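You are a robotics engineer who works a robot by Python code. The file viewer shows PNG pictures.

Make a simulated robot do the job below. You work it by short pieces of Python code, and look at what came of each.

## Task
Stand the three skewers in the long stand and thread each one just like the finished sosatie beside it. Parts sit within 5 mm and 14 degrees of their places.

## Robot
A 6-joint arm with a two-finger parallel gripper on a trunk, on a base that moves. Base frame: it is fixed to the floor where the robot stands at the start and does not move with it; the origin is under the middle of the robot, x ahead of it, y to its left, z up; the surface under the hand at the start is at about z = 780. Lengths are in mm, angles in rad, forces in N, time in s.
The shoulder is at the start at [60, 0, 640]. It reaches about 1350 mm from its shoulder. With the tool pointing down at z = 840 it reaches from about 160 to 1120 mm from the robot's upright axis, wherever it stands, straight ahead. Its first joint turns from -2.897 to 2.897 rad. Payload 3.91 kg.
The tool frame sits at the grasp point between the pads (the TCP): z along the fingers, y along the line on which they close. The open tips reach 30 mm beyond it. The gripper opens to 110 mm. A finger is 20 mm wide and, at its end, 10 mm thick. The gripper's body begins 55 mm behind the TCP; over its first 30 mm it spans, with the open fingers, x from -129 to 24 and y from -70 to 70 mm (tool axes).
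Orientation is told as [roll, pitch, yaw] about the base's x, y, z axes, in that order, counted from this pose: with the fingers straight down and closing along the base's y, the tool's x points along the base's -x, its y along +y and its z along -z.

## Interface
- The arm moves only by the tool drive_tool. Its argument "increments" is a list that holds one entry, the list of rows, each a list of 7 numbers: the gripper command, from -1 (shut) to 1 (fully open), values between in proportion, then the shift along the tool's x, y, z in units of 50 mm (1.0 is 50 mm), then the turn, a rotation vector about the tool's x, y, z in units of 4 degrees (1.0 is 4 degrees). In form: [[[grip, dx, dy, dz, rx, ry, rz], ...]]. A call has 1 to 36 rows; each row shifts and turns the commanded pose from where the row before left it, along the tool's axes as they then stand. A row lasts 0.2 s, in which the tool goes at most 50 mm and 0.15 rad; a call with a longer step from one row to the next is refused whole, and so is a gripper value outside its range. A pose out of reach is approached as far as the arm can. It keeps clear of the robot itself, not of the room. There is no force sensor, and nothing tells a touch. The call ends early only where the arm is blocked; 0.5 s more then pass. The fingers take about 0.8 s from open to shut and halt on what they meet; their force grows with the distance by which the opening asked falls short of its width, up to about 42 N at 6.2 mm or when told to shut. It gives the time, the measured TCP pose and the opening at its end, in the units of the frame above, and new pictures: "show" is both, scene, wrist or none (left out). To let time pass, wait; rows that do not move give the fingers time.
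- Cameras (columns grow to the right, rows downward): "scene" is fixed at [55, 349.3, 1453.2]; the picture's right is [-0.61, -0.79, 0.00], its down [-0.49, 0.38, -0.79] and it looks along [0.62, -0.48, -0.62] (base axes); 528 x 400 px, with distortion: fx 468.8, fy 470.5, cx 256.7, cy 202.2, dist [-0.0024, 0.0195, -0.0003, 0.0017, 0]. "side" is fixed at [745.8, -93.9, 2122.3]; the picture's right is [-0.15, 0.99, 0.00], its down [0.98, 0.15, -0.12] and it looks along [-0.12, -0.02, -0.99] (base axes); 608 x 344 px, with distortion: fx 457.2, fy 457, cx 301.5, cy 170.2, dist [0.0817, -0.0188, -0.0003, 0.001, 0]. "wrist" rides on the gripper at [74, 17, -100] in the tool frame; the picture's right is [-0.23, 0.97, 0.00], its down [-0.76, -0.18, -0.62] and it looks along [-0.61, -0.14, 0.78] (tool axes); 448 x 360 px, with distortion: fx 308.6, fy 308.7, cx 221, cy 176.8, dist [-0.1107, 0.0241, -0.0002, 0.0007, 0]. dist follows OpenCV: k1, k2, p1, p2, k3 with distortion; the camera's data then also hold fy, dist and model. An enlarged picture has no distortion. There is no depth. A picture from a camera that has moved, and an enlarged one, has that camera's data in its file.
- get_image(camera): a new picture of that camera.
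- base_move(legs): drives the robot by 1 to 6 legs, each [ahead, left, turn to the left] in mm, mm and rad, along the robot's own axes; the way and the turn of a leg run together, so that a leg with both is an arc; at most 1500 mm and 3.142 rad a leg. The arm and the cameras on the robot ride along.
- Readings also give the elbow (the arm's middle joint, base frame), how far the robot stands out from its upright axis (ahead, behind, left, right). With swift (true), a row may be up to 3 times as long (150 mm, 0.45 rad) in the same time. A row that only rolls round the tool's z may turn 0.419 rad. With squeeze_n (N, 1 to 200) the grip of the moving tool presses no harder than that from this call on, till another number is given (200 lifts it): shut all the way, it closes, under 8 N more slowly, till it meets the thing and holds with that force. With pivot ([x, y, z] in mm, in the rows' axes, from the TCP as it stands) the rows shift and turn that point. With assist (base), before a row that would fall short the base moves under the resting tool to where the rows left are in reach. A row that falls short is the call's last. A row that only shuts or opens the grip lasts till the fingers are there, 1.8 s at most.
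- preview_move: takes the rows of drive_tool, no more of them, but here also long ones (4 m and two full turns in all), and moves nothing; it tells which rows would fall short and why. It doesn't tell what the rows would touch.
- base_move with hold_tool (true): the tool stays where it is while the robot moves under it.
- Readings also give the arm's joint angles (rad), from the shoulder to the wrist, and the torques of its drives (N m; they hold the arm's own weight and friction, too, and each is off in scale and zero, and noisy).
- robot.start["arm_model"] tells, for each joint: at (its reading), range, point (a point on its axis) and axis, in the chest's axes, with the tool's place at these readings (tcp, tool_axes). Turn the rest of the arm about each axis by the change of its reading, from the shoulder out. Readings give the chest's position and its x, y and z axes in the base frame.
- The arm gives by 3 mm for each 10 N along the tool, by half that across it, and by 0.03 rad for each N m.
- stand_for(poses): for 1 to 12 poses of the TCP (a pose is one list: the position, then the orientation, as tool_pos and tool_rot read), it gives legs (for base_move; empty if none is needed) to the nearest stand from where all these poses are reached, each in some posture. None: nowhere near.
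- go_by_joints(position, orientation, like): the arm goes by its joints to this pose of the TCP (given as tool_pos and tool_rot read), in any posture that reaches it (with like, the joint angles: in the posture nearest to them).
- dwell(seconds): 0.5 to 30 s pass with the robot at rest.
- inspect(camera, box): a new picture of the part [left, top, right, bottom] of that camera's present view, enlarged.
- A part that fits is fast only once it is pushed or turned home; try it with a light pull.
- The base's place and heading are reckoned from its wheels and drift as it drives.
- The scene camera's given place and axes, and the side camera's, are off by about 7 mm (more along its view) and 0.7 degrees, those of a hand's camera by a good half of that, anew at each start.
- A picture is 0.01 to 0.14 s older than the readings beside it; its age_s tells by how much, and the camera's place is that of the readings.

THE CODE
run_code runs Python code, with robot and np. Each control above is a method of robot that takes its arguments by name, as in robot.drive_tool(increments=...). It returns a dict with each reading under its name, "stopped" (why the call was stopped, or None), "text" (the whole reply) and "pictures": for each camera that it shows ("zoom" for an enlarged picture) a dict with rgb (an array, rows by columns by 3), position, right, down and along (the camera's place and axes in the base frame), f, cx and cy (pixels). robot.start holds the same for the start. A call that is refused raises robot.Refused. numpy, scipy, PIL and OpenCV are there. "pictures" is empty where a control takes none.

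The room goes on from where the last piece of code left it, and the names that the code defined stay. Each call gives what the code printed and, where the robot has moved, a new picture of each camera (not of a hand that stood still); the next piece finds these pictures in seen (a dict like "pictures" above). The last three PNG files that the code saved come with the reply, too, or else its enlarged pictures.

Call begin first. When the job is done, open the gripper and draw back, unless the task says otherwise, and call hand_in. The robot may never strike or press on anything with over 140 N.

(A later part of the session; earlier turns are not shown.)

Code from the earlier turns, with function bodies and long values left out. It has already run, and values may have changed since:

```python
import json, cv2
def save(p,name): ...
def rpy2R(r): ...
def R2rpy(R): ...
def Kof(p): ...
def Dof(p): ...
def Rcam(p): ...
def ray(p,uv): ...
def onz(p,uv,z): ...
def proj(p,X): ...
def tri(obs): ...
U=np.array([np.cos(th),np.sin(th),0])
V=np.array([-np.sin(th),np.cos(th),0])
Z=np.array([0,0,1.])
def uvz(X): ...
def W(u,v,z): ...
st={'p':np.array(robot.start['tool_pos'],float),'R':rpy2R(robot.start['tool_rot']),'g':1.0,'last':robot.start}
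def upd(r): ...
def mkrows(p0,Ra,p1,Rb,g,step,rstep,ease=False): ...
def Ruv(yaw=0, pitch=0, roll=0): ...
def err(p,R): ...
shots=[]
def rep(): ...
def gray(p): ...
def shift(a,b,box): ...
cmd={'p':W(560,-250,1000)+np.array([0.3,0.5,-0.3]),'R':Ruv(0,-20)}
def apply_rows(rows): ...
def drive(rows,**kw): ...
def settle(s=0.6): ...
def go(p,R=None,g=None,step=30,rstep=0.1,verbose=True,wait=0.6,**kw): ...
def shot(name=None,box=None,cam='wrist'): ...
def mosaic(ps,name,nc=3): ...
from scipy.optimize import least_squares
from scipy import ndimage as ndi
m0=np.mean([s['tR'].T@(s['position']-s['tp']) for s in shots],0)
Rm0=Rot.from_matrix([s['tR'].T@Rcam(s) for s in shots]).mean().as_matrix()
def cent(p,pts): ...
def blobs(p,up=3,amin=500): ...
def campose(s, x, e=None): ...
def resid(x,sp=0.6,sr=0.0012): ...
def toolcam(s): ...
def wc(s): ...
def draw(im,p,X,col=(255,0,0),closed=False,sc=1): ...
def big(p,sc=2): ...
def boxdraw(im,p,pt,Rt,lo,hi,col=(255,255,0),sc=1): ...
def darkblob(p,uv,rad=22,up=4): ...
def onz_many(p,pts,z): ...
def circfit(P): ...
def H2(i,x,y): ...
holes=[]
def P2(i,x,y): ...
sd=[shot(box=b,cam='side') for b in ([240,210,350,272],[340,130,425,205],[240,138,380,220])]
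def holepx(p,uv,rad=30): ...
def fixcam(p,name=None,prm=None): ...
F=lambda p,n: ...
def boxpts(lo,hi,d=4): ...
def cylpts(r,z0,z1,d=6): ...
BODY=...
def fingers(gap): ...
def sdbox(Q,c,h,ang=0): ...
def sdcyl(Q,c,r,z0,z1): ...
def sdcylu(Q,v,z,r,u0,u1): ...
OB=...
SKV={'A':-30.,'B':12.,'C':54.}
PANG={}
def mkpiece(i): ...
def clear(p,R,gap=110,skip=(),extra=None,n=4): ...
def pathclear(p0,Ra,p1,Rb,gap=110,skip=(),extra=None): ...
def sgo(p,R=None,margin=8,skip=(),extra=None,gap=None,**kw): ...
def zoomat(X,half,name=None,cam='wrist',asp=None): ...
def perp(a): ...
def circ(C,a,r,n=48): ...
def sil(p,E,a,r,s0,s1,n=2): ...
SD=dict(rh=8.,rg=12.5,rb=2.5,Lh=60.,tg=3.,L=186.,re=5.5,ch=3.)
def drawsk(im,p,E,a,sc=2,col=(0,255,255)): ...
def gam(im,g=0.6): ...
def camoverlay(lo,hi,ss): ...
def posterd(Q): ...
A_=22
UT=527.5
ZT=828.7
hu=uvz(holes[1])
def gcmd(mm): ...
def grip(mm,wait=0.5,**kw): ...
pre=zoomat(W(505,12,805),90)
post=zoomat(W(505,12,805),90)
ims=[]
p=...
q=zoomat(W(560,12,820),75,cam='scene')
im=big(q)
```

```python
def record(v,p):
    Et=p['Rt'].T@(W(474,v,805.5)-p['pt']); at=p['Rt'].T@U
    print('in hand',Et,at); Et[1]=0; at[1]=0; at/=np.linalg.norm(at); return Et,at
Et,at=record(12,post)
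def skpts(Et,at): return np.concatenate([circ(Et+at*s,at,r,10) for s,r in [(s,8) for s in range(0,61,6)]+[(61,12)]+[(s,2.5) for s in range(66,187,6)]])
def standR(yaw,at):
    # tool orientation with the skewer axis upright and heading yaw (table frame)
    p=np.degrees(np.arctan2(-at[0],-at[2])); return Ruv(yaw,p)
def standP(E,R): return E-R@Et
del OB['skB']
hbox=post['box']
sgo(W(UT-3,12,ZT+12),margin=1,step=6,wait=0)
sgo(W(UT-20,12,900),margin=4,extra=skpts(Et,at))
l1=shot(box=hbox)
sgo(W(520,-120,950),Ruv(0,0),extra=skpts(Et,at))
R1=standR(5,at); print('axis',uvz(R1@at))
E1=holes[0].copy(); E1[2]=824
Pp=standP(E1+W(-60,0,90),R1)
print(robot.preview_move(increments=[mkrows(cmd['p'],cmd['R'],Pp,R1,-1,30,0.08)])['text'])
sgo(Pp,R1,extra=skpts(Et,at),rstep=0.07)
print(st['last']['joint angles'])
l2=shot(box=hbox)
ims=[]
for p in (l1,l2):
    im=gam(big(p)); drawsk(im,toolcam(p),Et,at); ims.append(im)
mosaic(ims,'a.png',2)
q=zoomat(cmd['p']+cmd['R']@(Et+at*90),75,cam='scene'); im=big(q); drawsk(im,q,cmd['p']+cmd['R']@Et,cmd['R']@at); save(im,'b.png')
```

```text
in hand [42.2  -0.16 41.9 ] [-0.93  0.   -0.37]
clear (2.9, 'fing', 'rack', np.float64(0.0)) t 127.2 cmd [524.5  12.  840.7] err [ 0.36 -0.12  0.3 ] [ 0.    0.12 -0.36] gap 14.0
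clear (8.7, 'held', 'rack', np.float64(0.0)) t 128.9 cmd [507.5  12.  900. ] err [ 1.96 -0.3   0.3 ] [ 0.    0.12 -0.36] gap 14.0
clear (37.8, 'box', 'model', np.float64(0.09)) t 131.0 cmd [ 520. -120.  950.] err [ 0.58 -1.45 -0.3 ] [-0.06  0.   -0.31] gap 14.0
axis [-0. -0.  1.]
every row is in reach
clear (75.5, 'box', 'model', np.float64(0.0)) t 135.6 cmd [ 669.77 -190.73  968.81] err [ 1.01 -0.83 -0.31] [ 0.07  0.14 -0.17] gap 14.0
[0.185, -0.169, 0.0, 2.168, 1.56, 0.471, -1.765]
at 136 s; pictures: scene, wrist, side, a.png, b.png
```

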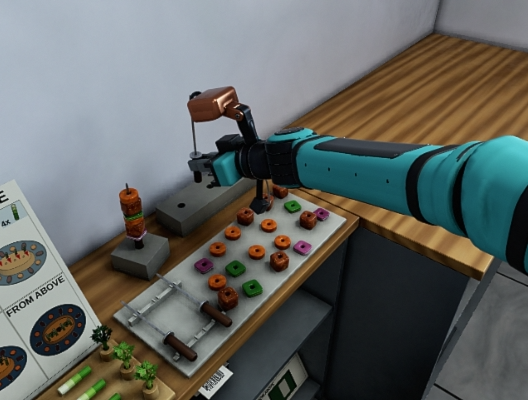

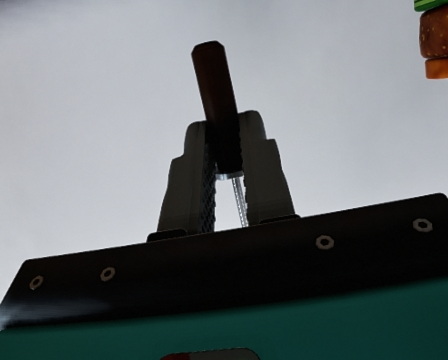

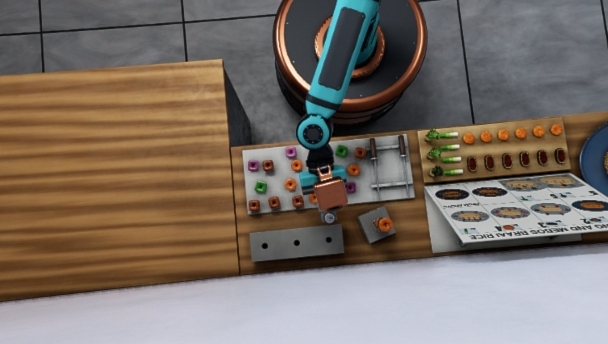

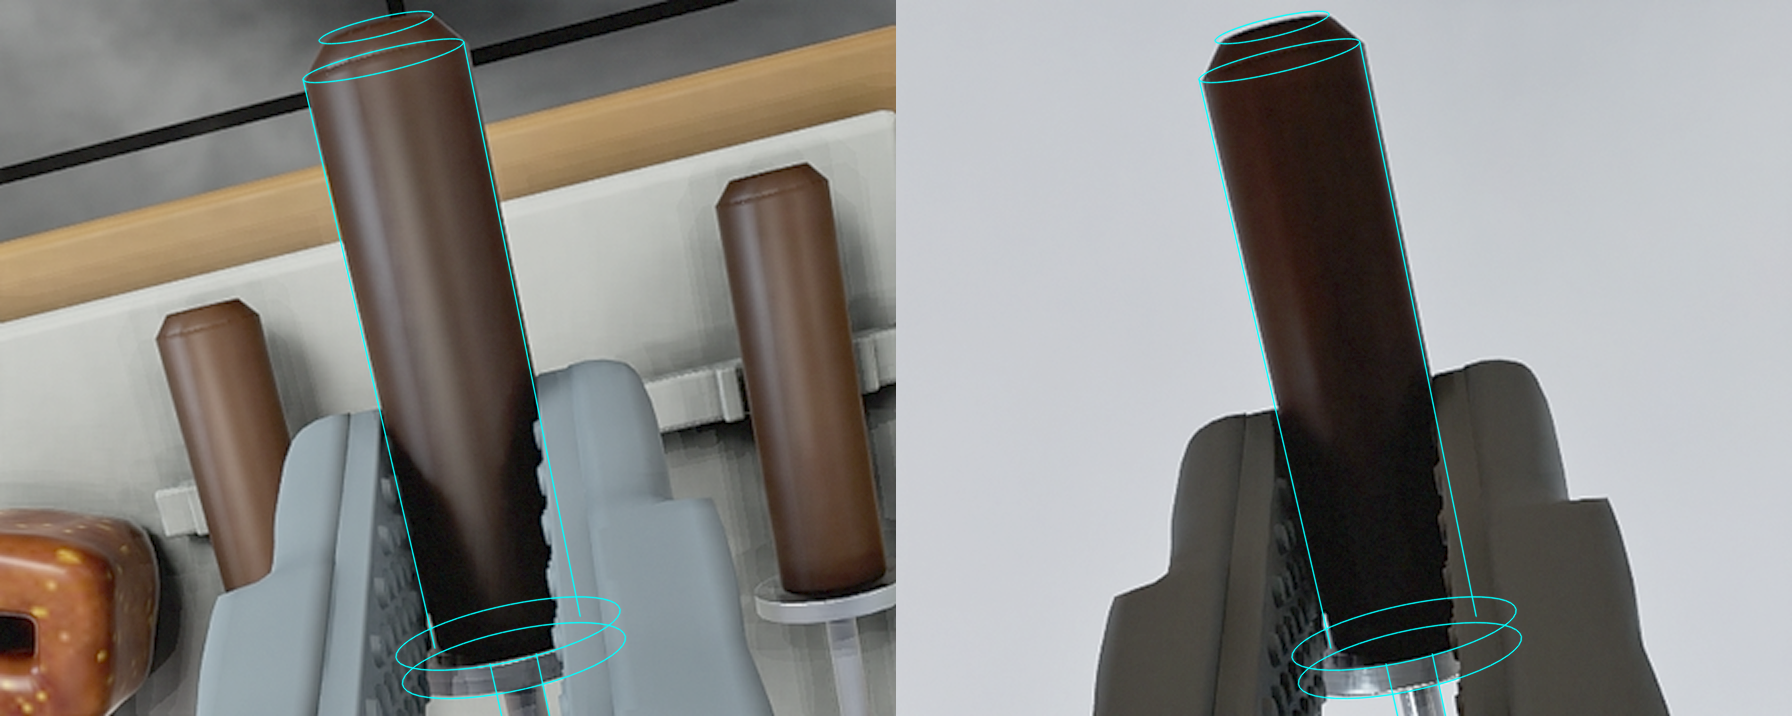

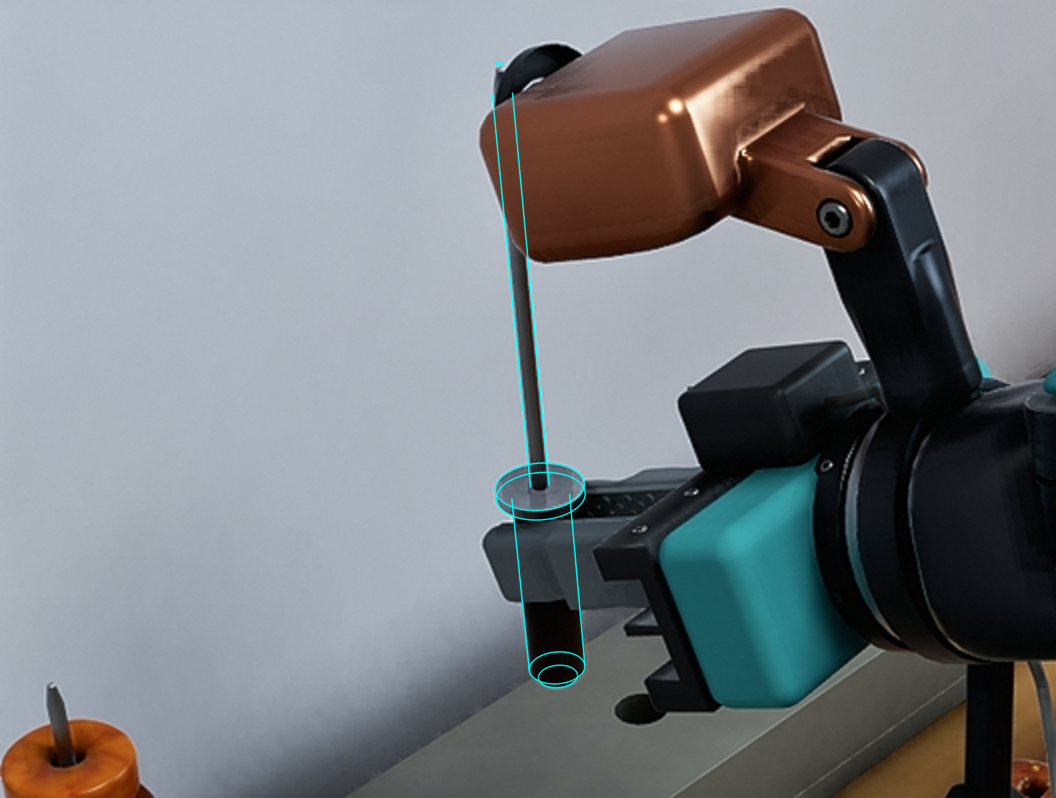

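```python
def edges(p,curve,rng=6,pol=0,blur=0.8,chan=None):
    # for a 3D curve: nearest strong edge along the picture normal; returns points, normals, strength
    g=gam(p['rgb'],0.6).astype(np.float32); g=g.mean(2) if chan is None else g@np.array(chan,np.float32)
    g=cv2.GaussianBlur(g,(0,0),blur)
    uv=proj(p,curve); t=np.gradient(uv,axis=0); t/=np.linalg.norm(t,axis=1)[:,None]; n=np.c_[t[:,1],-t[:,0]]
    s=np.arange(-rng,rng+.01,0.25); P=uv[:,None]+n[:,None]*s[None,:,None]
    v=ndi.map_coordinates(g,[P[...,1],P[...,0]],order=3,mode='nearest'); d=np.gradient(v,axis=1)*4
    d=np.abs(d) if pol==0 else d*pol
    k=d.argmax(1); return uv+n*s[k][:,None],n,d.max(1),s[k]
def sideoff(p,E,a,r,s0,s1,rng=6):
    # lateral offset (mm) of a cylinder seen in picture p, its direction, and its seen radius
    out=[]
    w=p['position']-E; w=w-(w@a)*a; w/=np.linalg.norm(w); t=np.cross(a,w)
    for l in sil(p,E,a,r,s0,s1,25):
        e,n,m,s=edges(p,l,rng); dn=np.sum((proj(p,l+t*1.0)-proj(p,l))*n,1); out.append(np.median(s/dn))
    return (out[0]+out[1])/2,t,r+(out[1]-out[0])/2
def heldviews(hole,name='a.png'):
    Ew=cmd['p']+cmd['R']@Et; aw=cmd['R']@at
    w=zoomat(Ew+aw*5,55); q=zoomat(Ew+aw*10,44,cam='scene'); t=zoomat(Ew+aw*10,50,cam='side')
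    ims=[]
    for p in (w,q,t):
        im=gam(big(p))
        if p is w: drawsk(im,toolcam(p),Et,at)
        else: drawsk(im,p,Ew,aw)
        draw(im,p,circ(hole,Z,8.5),(255,255,0),sc=2); ims.append(im)
    save(ims[0],'a.png'); save(ims[1],'b.png'); save(ims[2],'c.png')
    o,tt,r=sideoff(q,Ew,aw,7.8,5,22); print('scene: handle off %.2f along'%o,uvz(tt),'r %.2f'%r)
    o,tt,r=sideoff(toolcam(w),Et,at,7.8,5,22); print('wrist: handle off %.2f along tool'%o,tt,'r %.2f'%r)
    print('blend pose - cmd',uvz(w['pt']+w['Rt']@Et-Ew))
    return w,q,t
H=[W(752.75,v,824) for v in (-188.6,-278.5,-368.5)]
sgo(standP(H[0]+Z*40,R1),R1,extra=skpts(Et,at),wait=0)
sgo(standP(H[0]+Z*5,R1),R1,extra=skpts(Et,at),margin=3,step=10,wait=1.0)
w,q,t=heldviews(H[0])
```

```text
clear (40.0, 'held', 'stand', np.float64(1.0)) t 136.8 cmd [ 729.77 -190.61  918.81] err [ 1.07 -0.68  2.59] [ 0.03  0.14 -0.27] gap 14.0
clear (5.0, 'held', 'stand', np.float64(1.0)) t 139.1 cmd [ 729.77 -190.61  883.81] err [ 1.55 -0.38  0.79] [ 0.06  0.02 -0.28] gap 14.0
scene: handle off 0.39 along [-0.64 -0.77 -0.  ] r 7.67
wrist: handle off -0.33 along tool [ 0.04 -0.99 -0.1 ] r 7.89
blend pose - cmd [ 1.48 -0.45  0.74]
at 139 s; pictures: scene, wrist, side, a.png, b.png, c.png
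```

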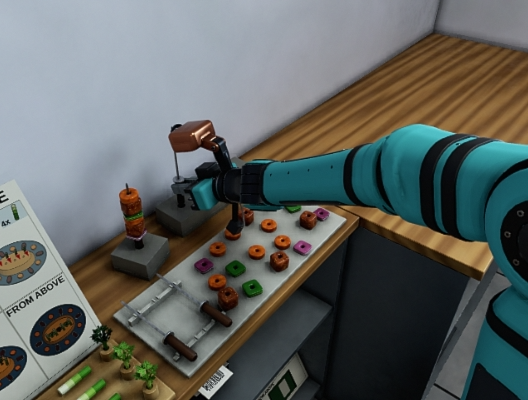

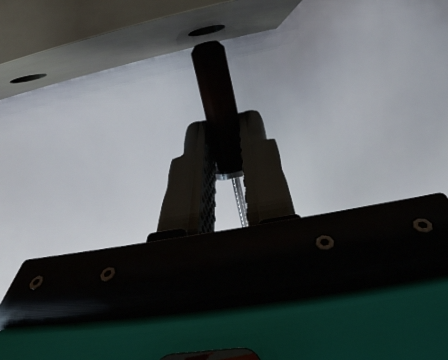

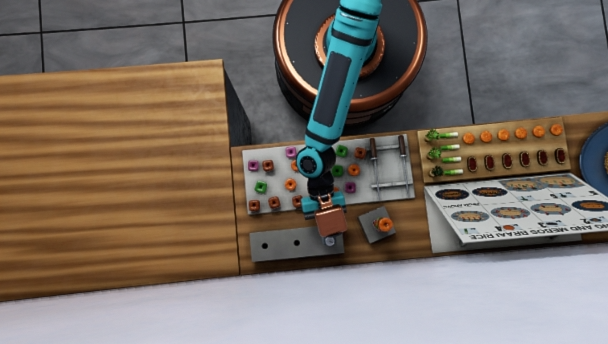

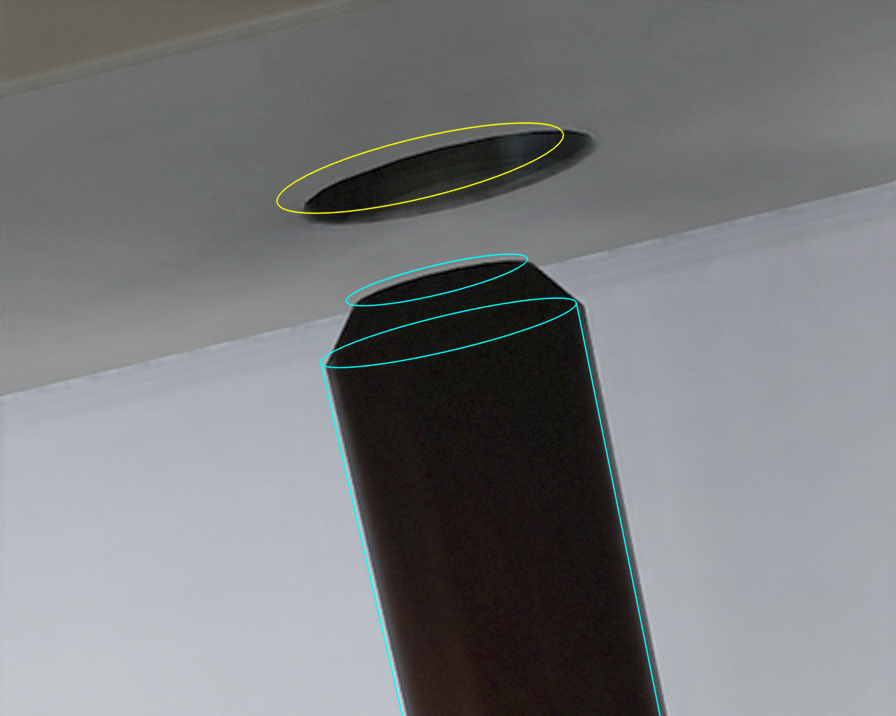

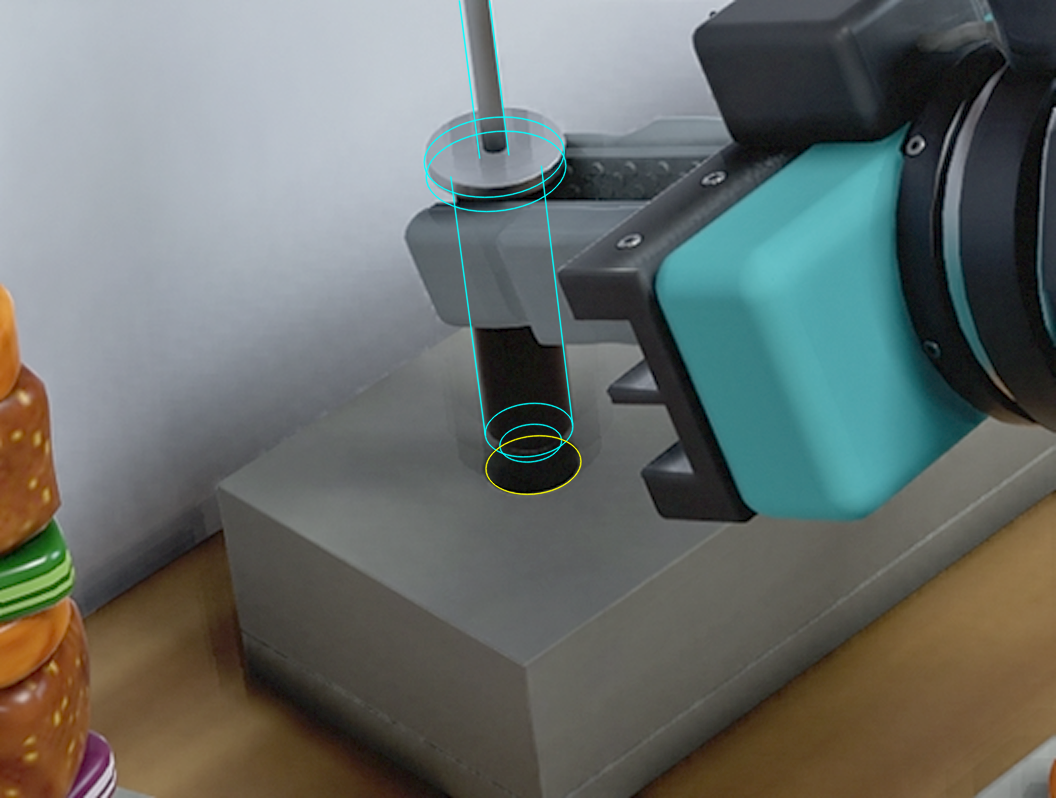

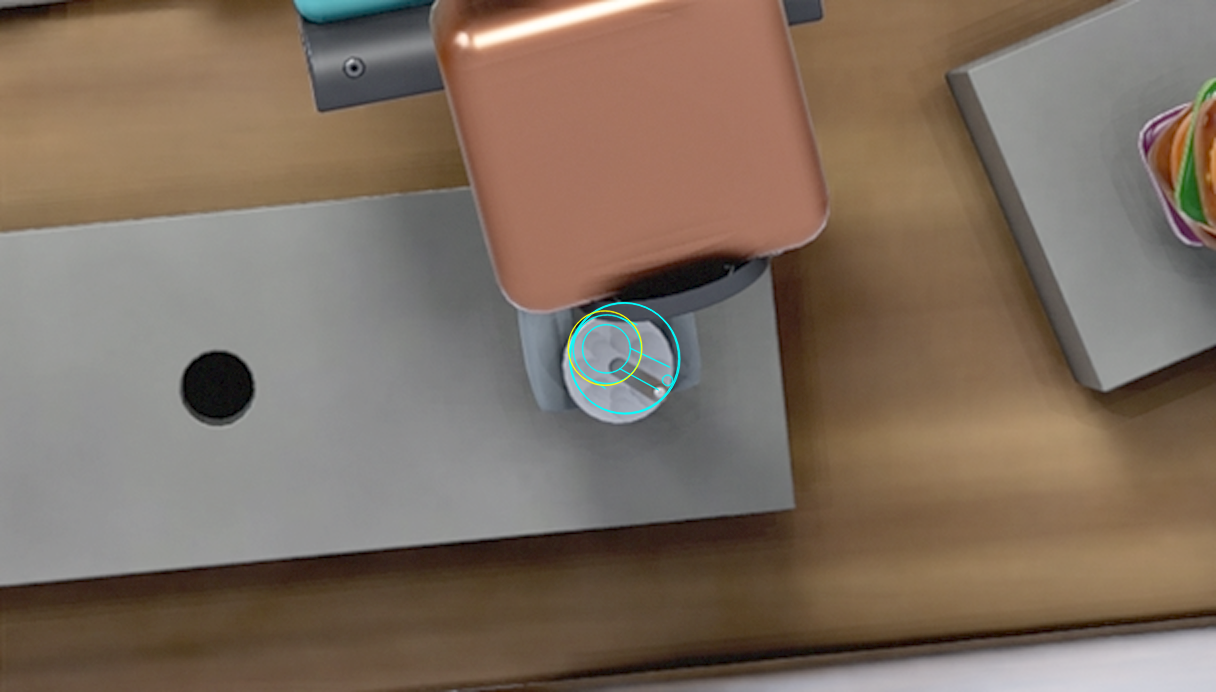

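```python
def fitcirc(p,C,r,e1,e2,rngs=(25,8,4),sel=None,pol=0,chan=None):
    C=C.copy(); an=np.linspace(0,2*np.pi,73)[:-1]
    for rng in rngs:
        cur=C+r*(np.outer(np.cos(an),e1)+np.outer(np.sin(an),e2))
        e,n,m,s=edges(p,cur,rng,pol,chan=chan); uv=proj(p,cur)
        J=np.stack([np.sum((proj(p,cur+d)-uv)*n,1) for d in (e1,e2)]+[np.sum((proj(p,C+(cur-C)*(1+1/r))-uv)*n,1)],1)
        ok=m>0.3*np.median(m)
        if sel is not None: ok&=sel(cur)
        so=least_squares(lambda x:np.r_[(J@x-s)[ok],x[2]*3],np.zeros(3),loss='cauchy',f_scale=1.0)
        C=C+so.x[0]*e1+so.x[1]*e2
    return C,r+so.x[2],np.median(np.abs(so.fun))
def holelat(w,hole):
    # lateral place of the hole against the held handle, from the ends of its ellipse in the wrist picture
    g=cv2.GaussianBlur(w['rgb'].astype(np.float32).mean(2),(0,0),1.0); uv=proj(w,hole)[0]
    bg=np.median(g[max(0,int(uv[1])-40):int(uv[1])+10,:]); lo=np.percentile(g[max(0,int(uv[1])-12):int(uv[1])+12,int(uv[0])-40:int(uv[0])+40],20)
    m=(g<bg*0.72+lo*0.28).astype(np.uint8); lab,nl=ndi.label(m)
    ys,xs=np.nonzero(m); k=np.argmin((xs-uv[0])**2+(ys-uv[1])**2); mm=(lab==lab[ys[k],xs[k]]).astype(np.uint8)
    c=max(cv2.findContours(mm,cv2.RETR_EXTERNAL,cv2.CHAIN_APPROX_NONE)[0],key=len)[:,0].astype(float)
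    P=onz_many(w,c,hole[2]); o=w['position']; d=hole-o; d[2]=0; d/=np.linalg.norm(d); t=np.cross(Z,d)
    ang=((P-o)@t)/((P-o)@d); D=(hole-o)@d
    Ew=w['pt']+w['Rt']@Et; aw=w['Rt']@at; of,tt,r=sideoff(toolcam(w),Et,at,7.8,5,22); Eh=Ew+w['Rt']@tt*of; Eh=Eh+aw*(hole[2]-Eh[2])/aw[2]
    return (((Eh-o)@t)/((Eh-o)@d)-(ang.max()+ang.min())/2)*D,t,(ang.max()-ang.min())*D
def measure(hole,w,q,t):
    Ew=q['cp']+q['cR']@Et; aw=q['cR']@at; d0=(Ew-hole)[:2]; A=[];b=[]
    o,tt,wd=holelat(w,hole); print('wrist lat %.2f width %.1f'%(o,wd),uvz(tt))
    if 15.5<wd<18.5: A.append(tt[:2]/0.15); b.append(o/0.15)
    o,tt,r=sideoff(q,Ew,aw,7.8,5,22,rng=10); o+=tt[:2]@d0; print('scene lat %.2f r %.2f'%(o,r),uvz(tt))
    if abs(r-7.7)<0.3: A.append(tt[:2]/0.2); b.append(o/0.2)
    G,r,e=fitcirc(t,Ew+aw*63,12,U,V,rngs=(8,4,3)); print('side guard',uvz(G-hole),r,e)
    A+=[U[:2]/0.7,V[:2]/0.7]; b+=[U@(G-hole)/0.7,V@(G-hole)/0.7]
    d=np.r_[np.linalg.lstsq(np.array(A),np.array(b),rcond=None)[0],0]; print('offset',uvz(d)); return d
d=measure(H[0],w,q,t)
go(cmd['p']-d,wait=1.2)
w,q,t=heldviews(H[0]); d=measure(H[0],w,q,t)
```

```text
wrist lat -1.47 width 17.6 [0.02 1.   0.  ]
scene lat 0.39 r 7.67 [-0.64 -0.77 -0.  ]
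side guard [ 1.78 -1.7  68.  ] 12.04532729855411 0.1344421452112879
offset [ 1.32 -1.53  0.  ]
t 141.1 cmd [ 728.44 -189.08  883.81] err [-0.33 -1.11 -0.01] [ 0.06  0.02 -0.28] gap 14.0
scene: handle off 0.40 along [-0.64 -0.77 -0.  ] r 7.67
wrist: handle off -0.33 along tool [ 0.04 -0.99 -0.1 ] r 7.89
blend pose - cmd [ 0.58 -0.63  0.37]
wrist lat 0.12 width 17.6 [0.03 1.   0.  ]
scene lat 0.06 r 7.67 [-0.64 -0.77 -0.  ]
side guard [ 0.11 -0.08 68.  ] 12.018272899085062 0.20366003136044036
offset [-0.16  0.1   0.  ]
at 141 s; pictures: scene, wrist, side, a.png, b.png, c.png
```

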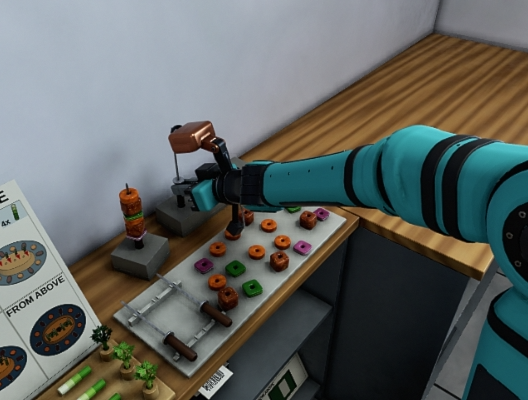

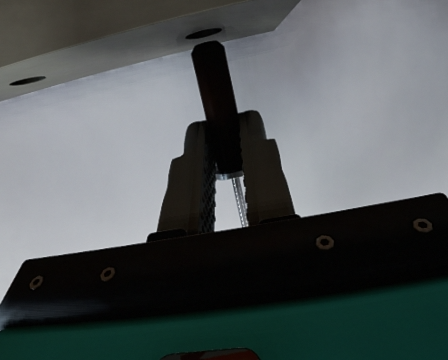

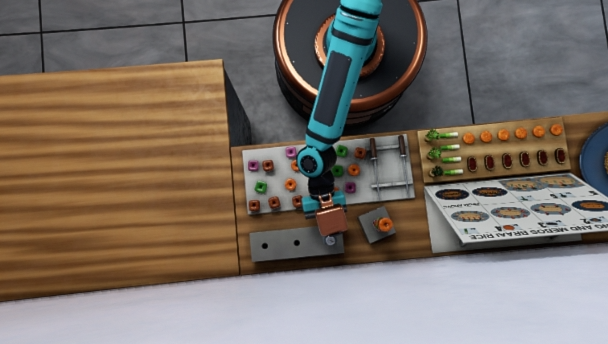

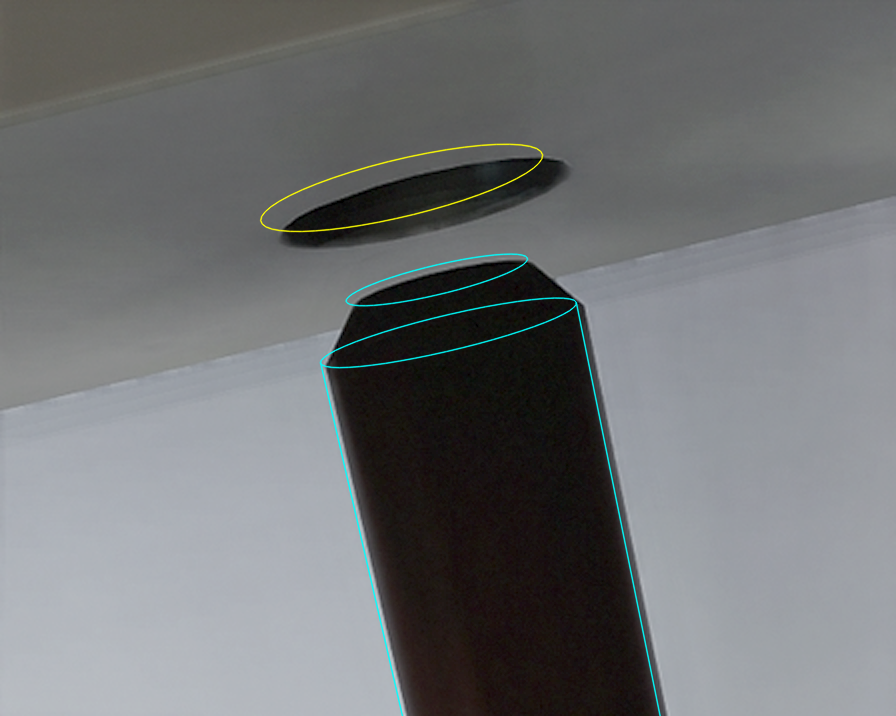

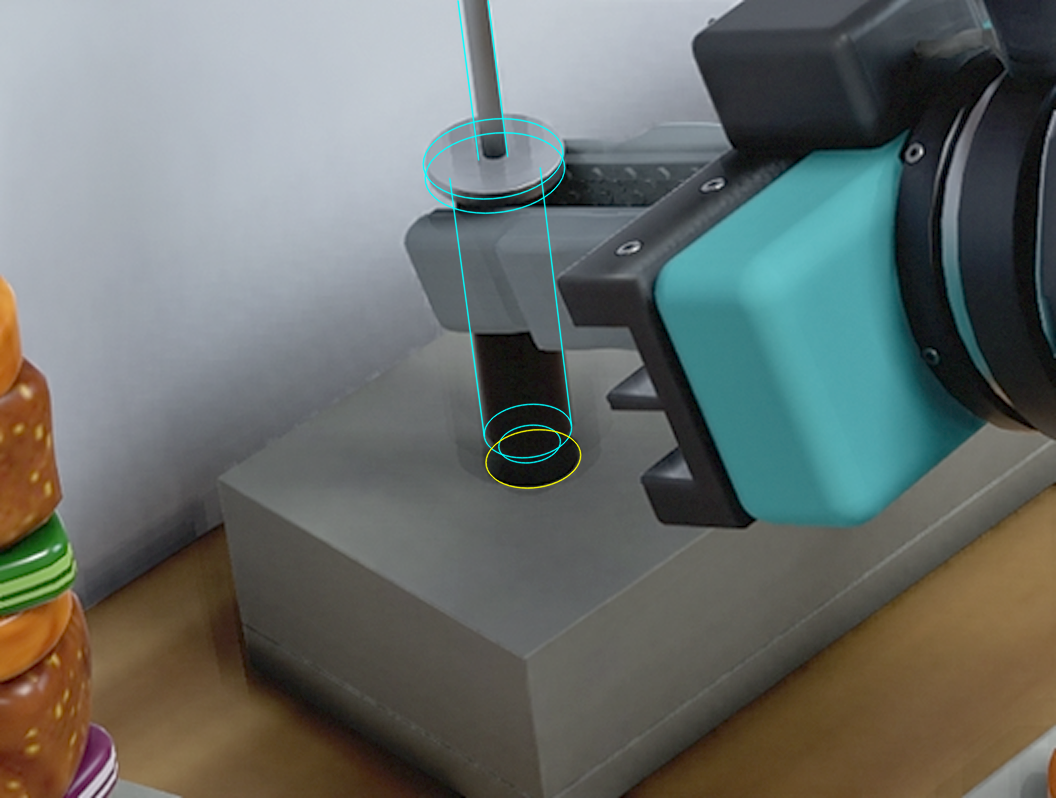

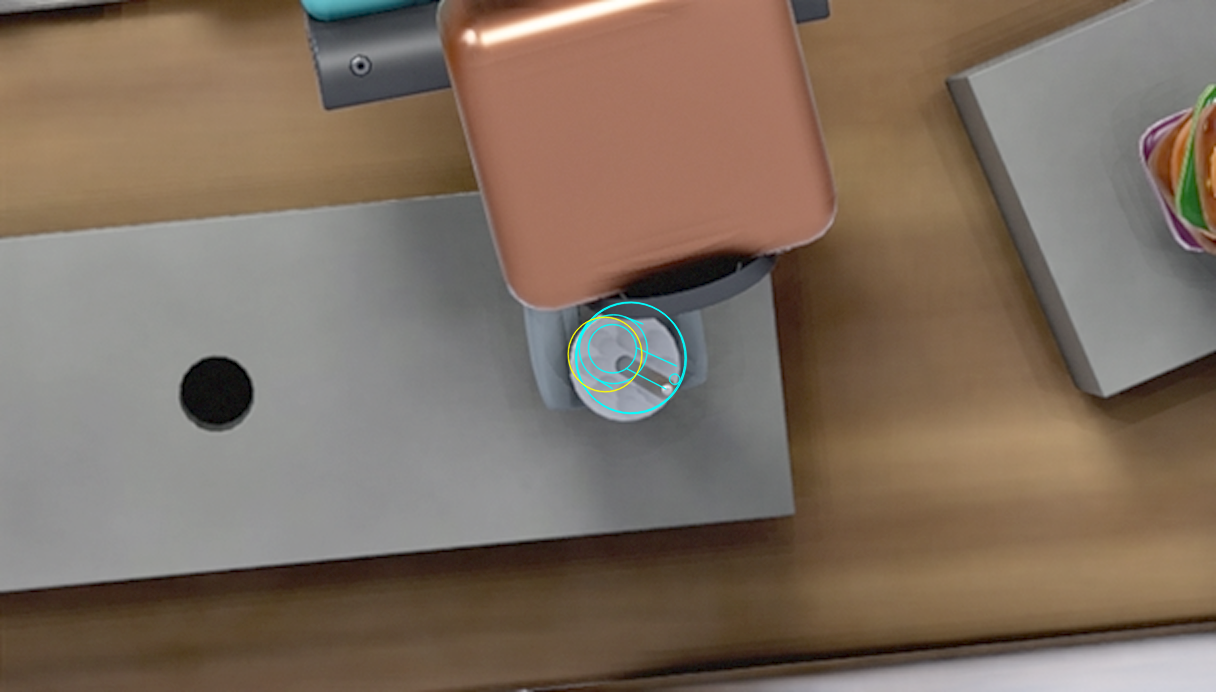

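```python
def guardz(hole,name=None):
    Ew=cmd['p']+cmd['R']@Et; aw=cmd['R']@at
    q=zoomat(Ew+aw*40,44,cam='scene'); w=zoomat(Ew+aw*25,90)
    im=gam(big(q)); drawsk(im,q,Ew,aw); draw(im,q,circ(hole,Z,8.5),(255,255,0),sc=2)
    iw=gam(big(w)); drawsk(iw,toolcam(w),Et,at)
    if name: mosaic([im[:716,:896],iw],name,2)
print(st['last']['joint torques'])
sgo(cmd['p']-Z*15,step=2.5,margin=3); print(st['last']['joint torques'])
guardz(H[0],'a.png')
```

```text
[0.09, -21.86, -1.29, -21.82, 0.06, 0.94, -0.24]
clear (23.8, 'cam', 'p9', np.float64(1.0)) t 143.2 cmd [ 728.44 -189.08  868.81] err [ 1.52 -1.57  1.19] [ 0.08  0.08 -0.28] gap 14.0
[1.1, -22.32, -1.27, -20.67, -0.04, 0.81, -0.23]
at 143 s; pictures: scene, wrist, side, a.png
```

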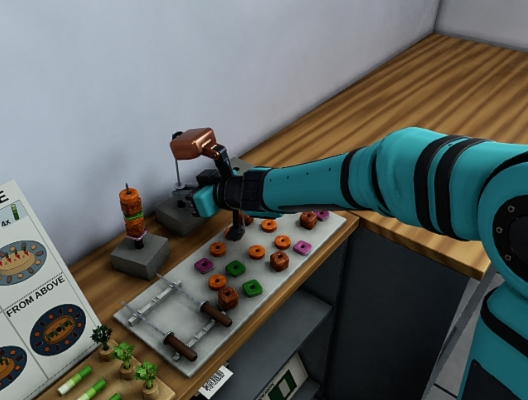

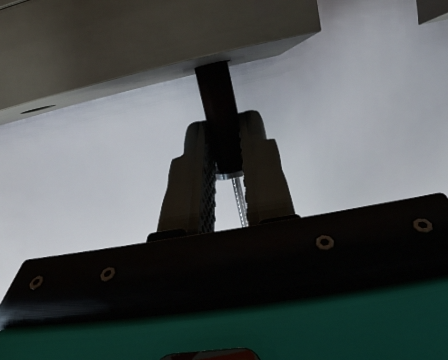

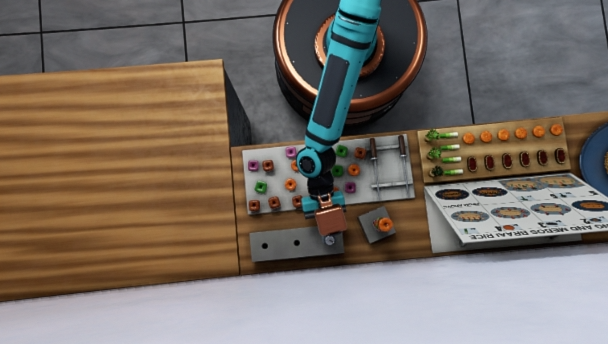

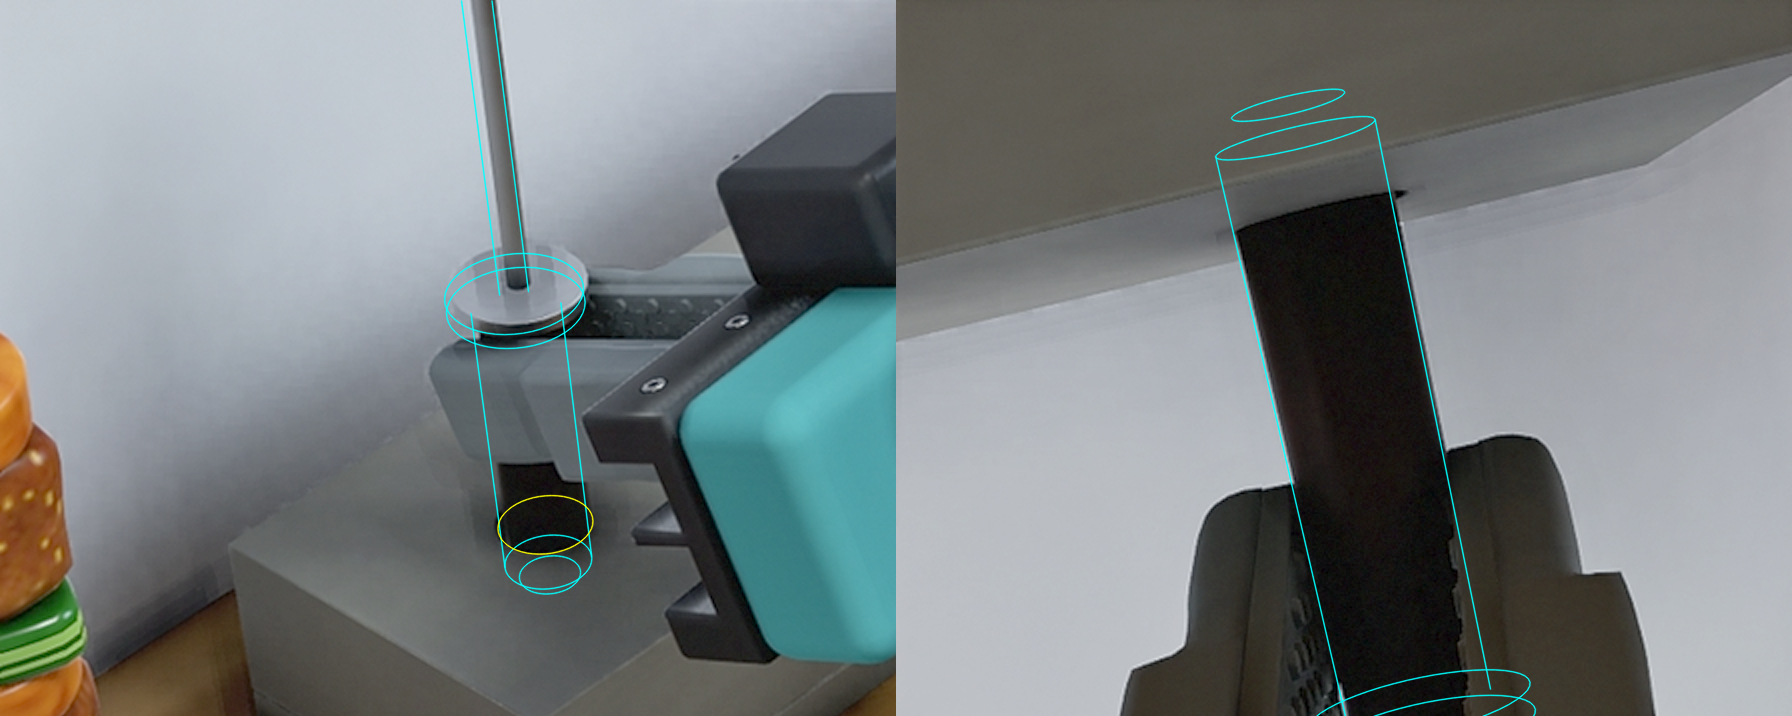

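```python
sgo(cmd['p']-Z*16,step=3,margin=3); print(st['last']['joint torques'])
guardz(H[0],'a.png')
grip(34)
def standing(hole): 
    c=uvz(hole); return lambda Q:np.minimum.reduce([sdcyl(Q,c,8,824,850),sdcyl(Q,c,12.5,849,853),sdcyl(Q,c,5,853,976)])
def standview(hole,name):
    q=zoomat(hole+Z*70,75,cam='scene'); im=gam(big(q),0.8); drawsk(im,q,hole-Z*35.5,Z); save(im,name); return q
back=cmd['R'][:,2].copy(); back[2]=0; back/=np.linalg.norm(back)
sgo(cmd['p']-back*30+Z*14,step=8,margin=3,wait=0)
OB['st0']=standing(H[0])
sgo(cmd['p']-back*50+Z*70,margin=3)
q=standview(H[0],'b.png')
```

```text
clear (8.3, 'fing', 'stand', np.float64(1.0)) t 145.3 cmd [ 728.44 -189.08  852.81] err [-0.11 -1.07  0.09] [ 0.08  0.03 -0.22] gap 14.0
[0.56, -23.79, -1.62, -20.42, -0.07, 0.82, -0.35]
grip 34 gap 34.6 t 146.5
clear (8.0, 'cam', 'p9', np.float64(0.5)) t 147.9 cmd [ 698.56 -191.7   866.81] err [ 1.14 -2.54 -0.01] [ 0.04  0.08 -0.33] gap 34.6
clear (14.3, 'cam', 'p9', np.float64(0.0)) t 149.7 cmd [ 648.75 -196.06  936.81] err [ 0.23 -0.28  0.39] [ 0.04  0.08 -0.33] gap 34.6
at 150 s; pictures: scene, wrist, side, a.png, b.png
```

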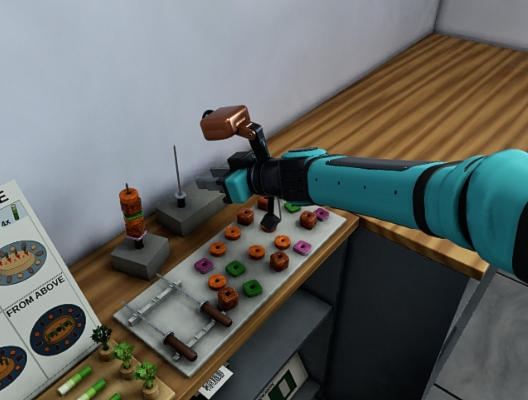

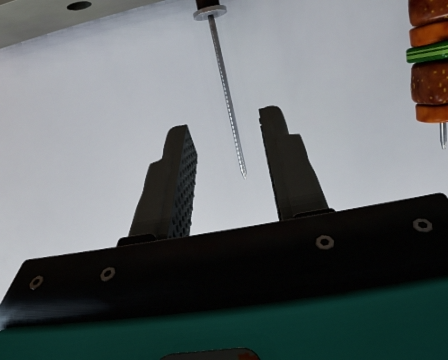

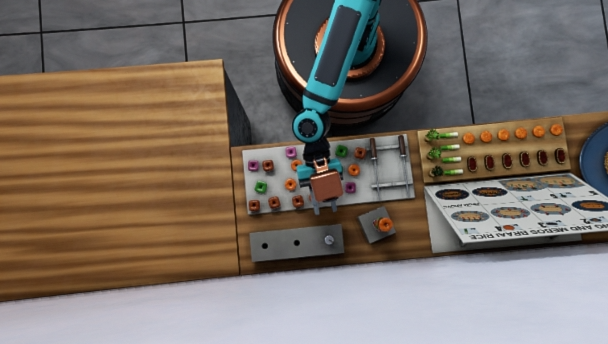

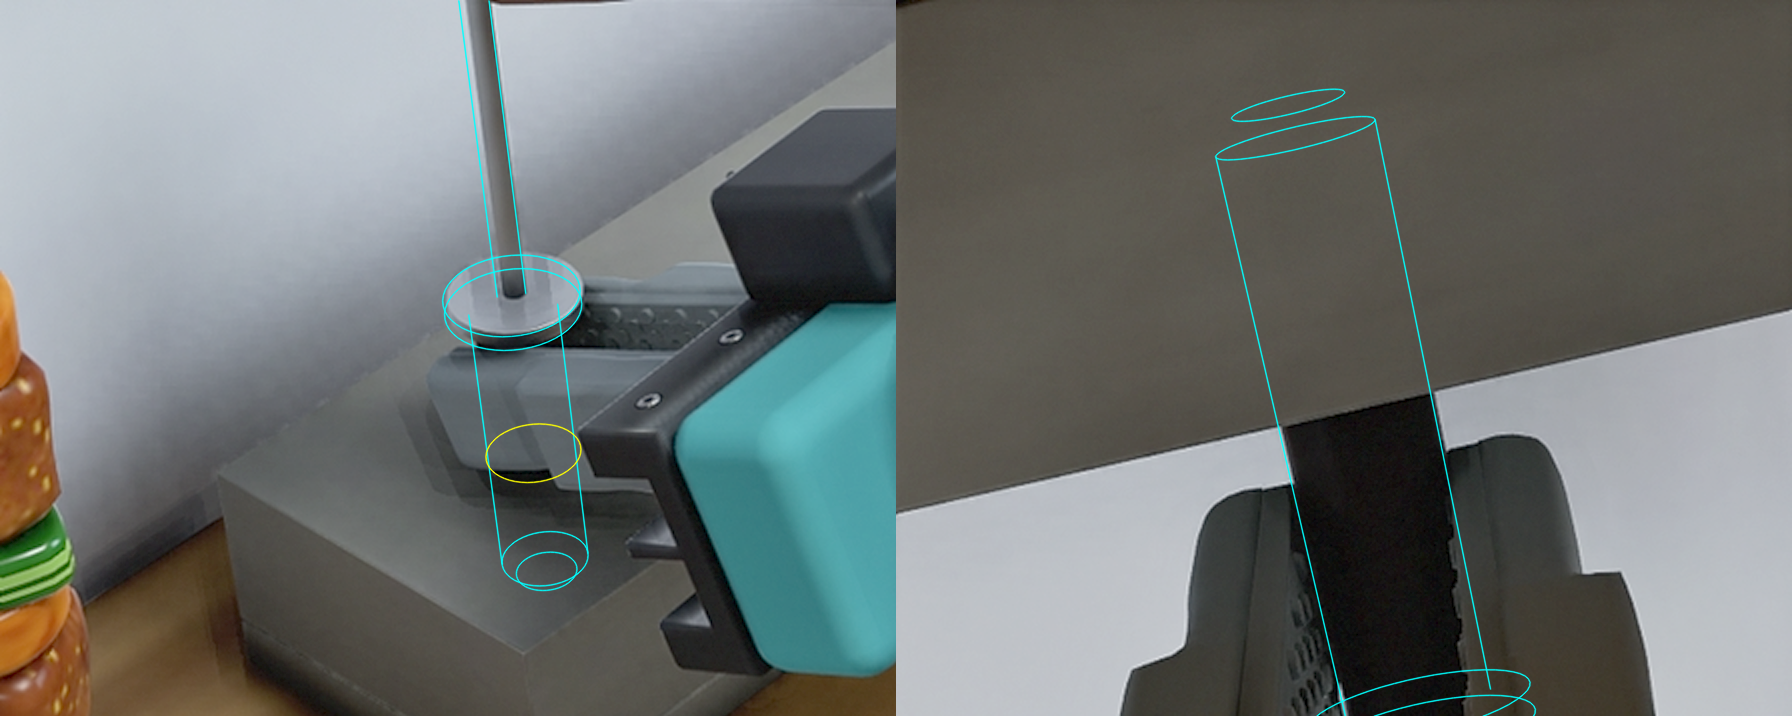

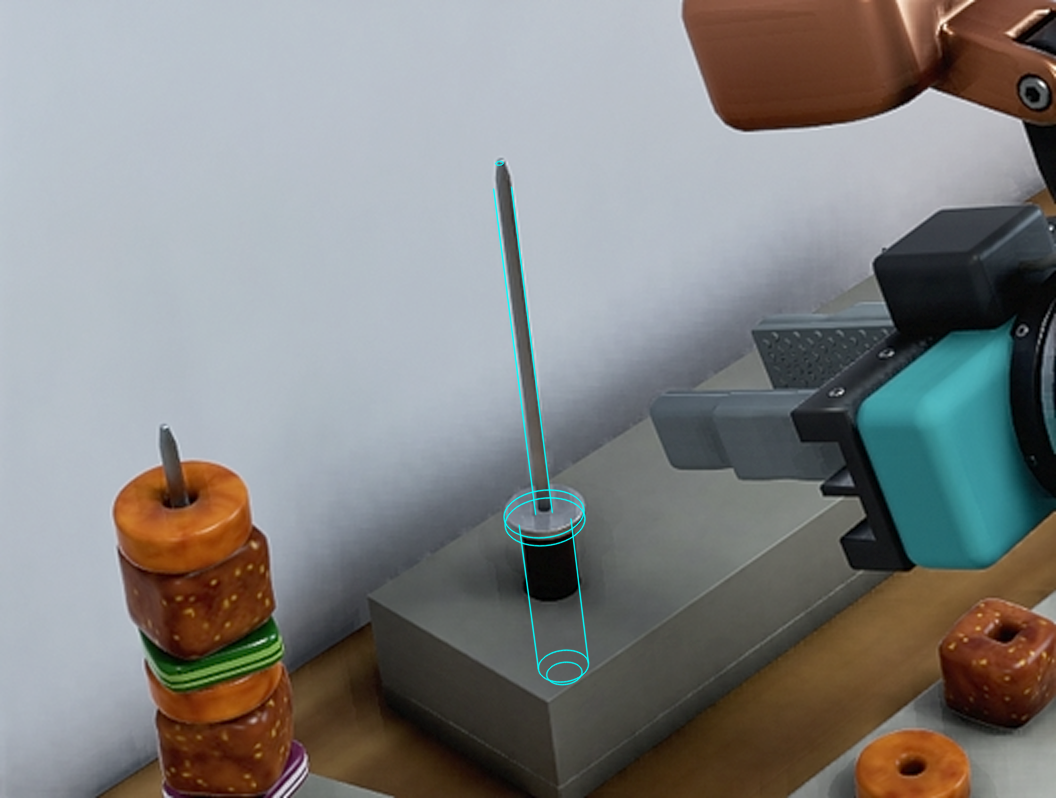

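```python
sgo(W(540,-130,960),Ruv(0,10),rstep=0.08)
grip(23)
sgo(W(505,30,920),Ruv(0,-A_),wait=0)
sgo(W(UT-0.3,54,ZT+22),Ruv(0,-A_),margin=3)
def prepick(v):
    p=zoomat(W(512,v,805),95); im=gam(big(p)); drawsk(im,p,W(474,v,805.5),U); save(im,'a.png')
    o,tt,r=sideoff(p,W(474,v,805.5),U,7.8,5,22,rng=10); print('lat',o,uvz(tt),r,'pose-cmd',uvz(p['pt']-cmd['p']))
    q=zoomat(W(570,v,830),75,cam='scene'); save(big(q),'b.png')
prepick(54)
```

```text
clear (68.3, 'cam', 'p12', np.float64(0.0)) t 153.5 cmd [ 540. -130.  960.] err [ 1.45 -0.36  1.5 ] [-0.11  0.09 -0.21] gap 34.6
grip 23 gap 23.4 t 154.9
clear (45.4, 'box', 'poster', np.float64(1.0)) t 156.7 cmd [505.  30. 920.] err [1.03 0.59 1.8 ] [-0.21 -0.34 -0.05] gap 23.4
clear (9.0, 'box', 'herbs', np.float64(1.0)) t 158.4 cmd [527.2  54.  850.7] err [ 1.42 -1.01  2.1 ] [ 0.05 -0.23 -0.38] gap 23.4
lat -0.29446778118451916 [ 0.   -1.    0.09] 7.740922525772065 pose-cmd [ 0.53 -0.36  1.69]
at 158 s; pictures: scene, wrist, side, a.png, b.png
```

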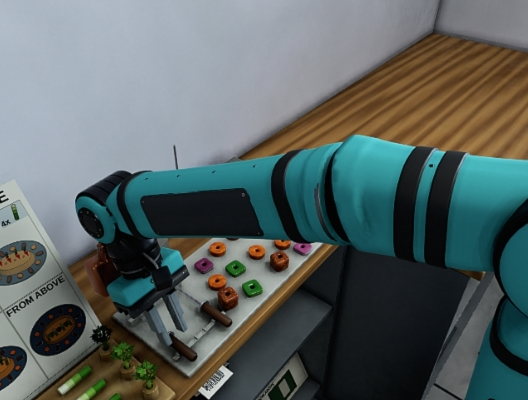

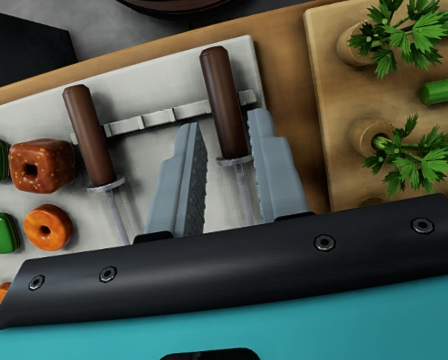

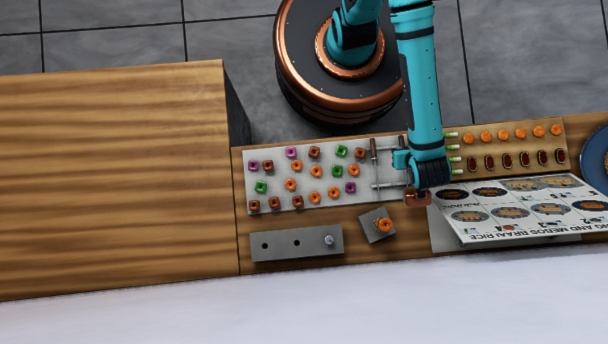

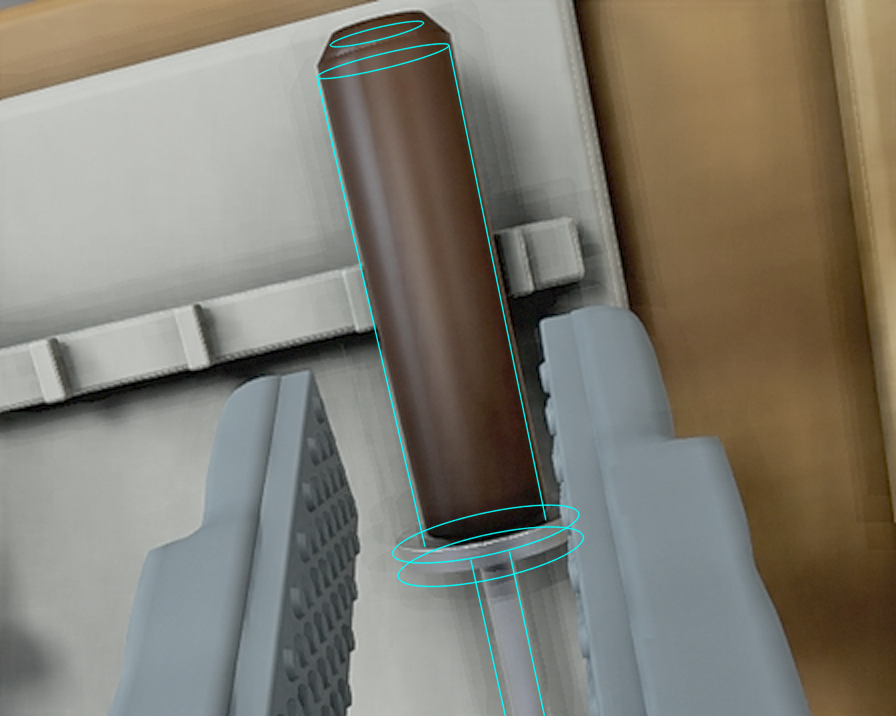

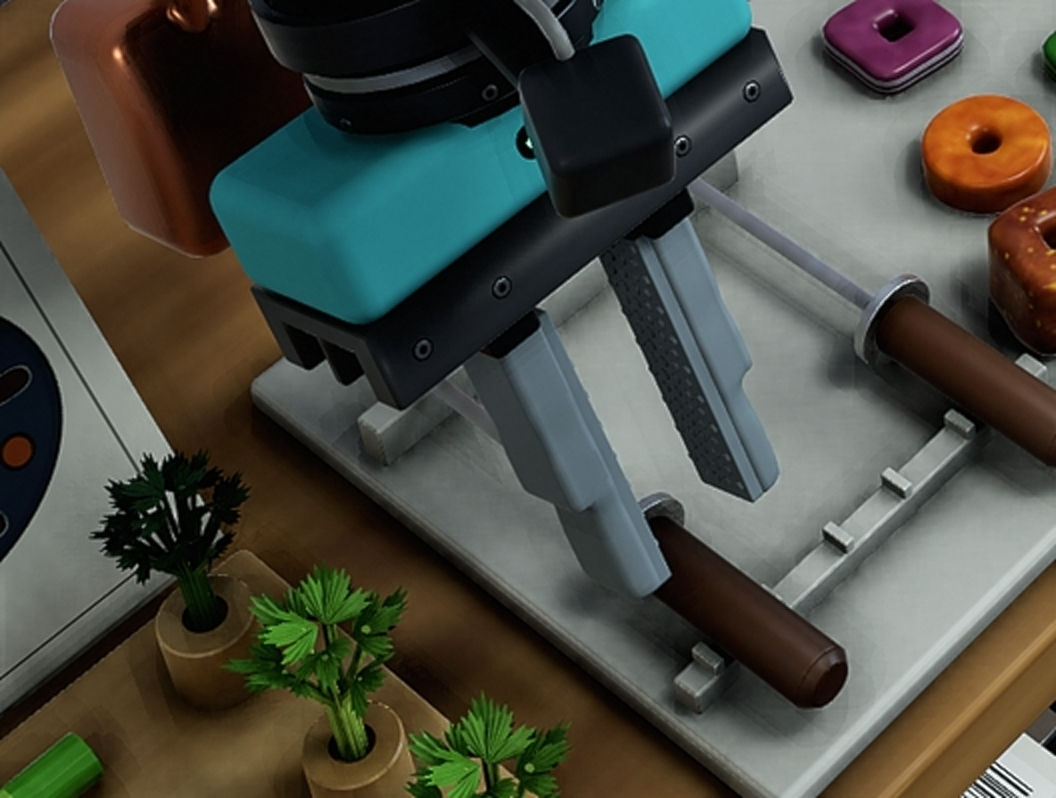

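```python
q=fixcam(shots[-1]); p=fixcam(sd[1])
for a,b in [((170,500),(1163-608,190)),((325,620),(1152-608,105))]:
    X,e=tri([(q,(a[0]/2,a[1]/2)),(p,b)]); print('herb',uvz(X),e)
print('herb left edge',uvz(onz(p,(1133-608,190),845)),uvz(onz(p,(1122-608,105),850)))
sgo(W(UT-1.7,54.6,ZT+10),margin=1,step=8)
q=zoomat(W(570,70,840),60,cam='scene'); save(big(q),'b.png')
```

```text
herb [594.16 131.02 852.81] [0.1 0.1]
herb [541.81 130.29 855.27] [0.26 0.26]
herb left edge [591.61 115.11 845.  ] [539.48 113.87 850.  ]
clear (3.2, 'fing', 'skC', np.float64(1.0)) t 159.9 cmd [525.8  54.6 838.7] err [ 2.14 -1.03  1.1 ] [ 0.05 -0.23 -0.38] gap 23.4
at 160 s; pictures: scene, wrist, side, b.png
```

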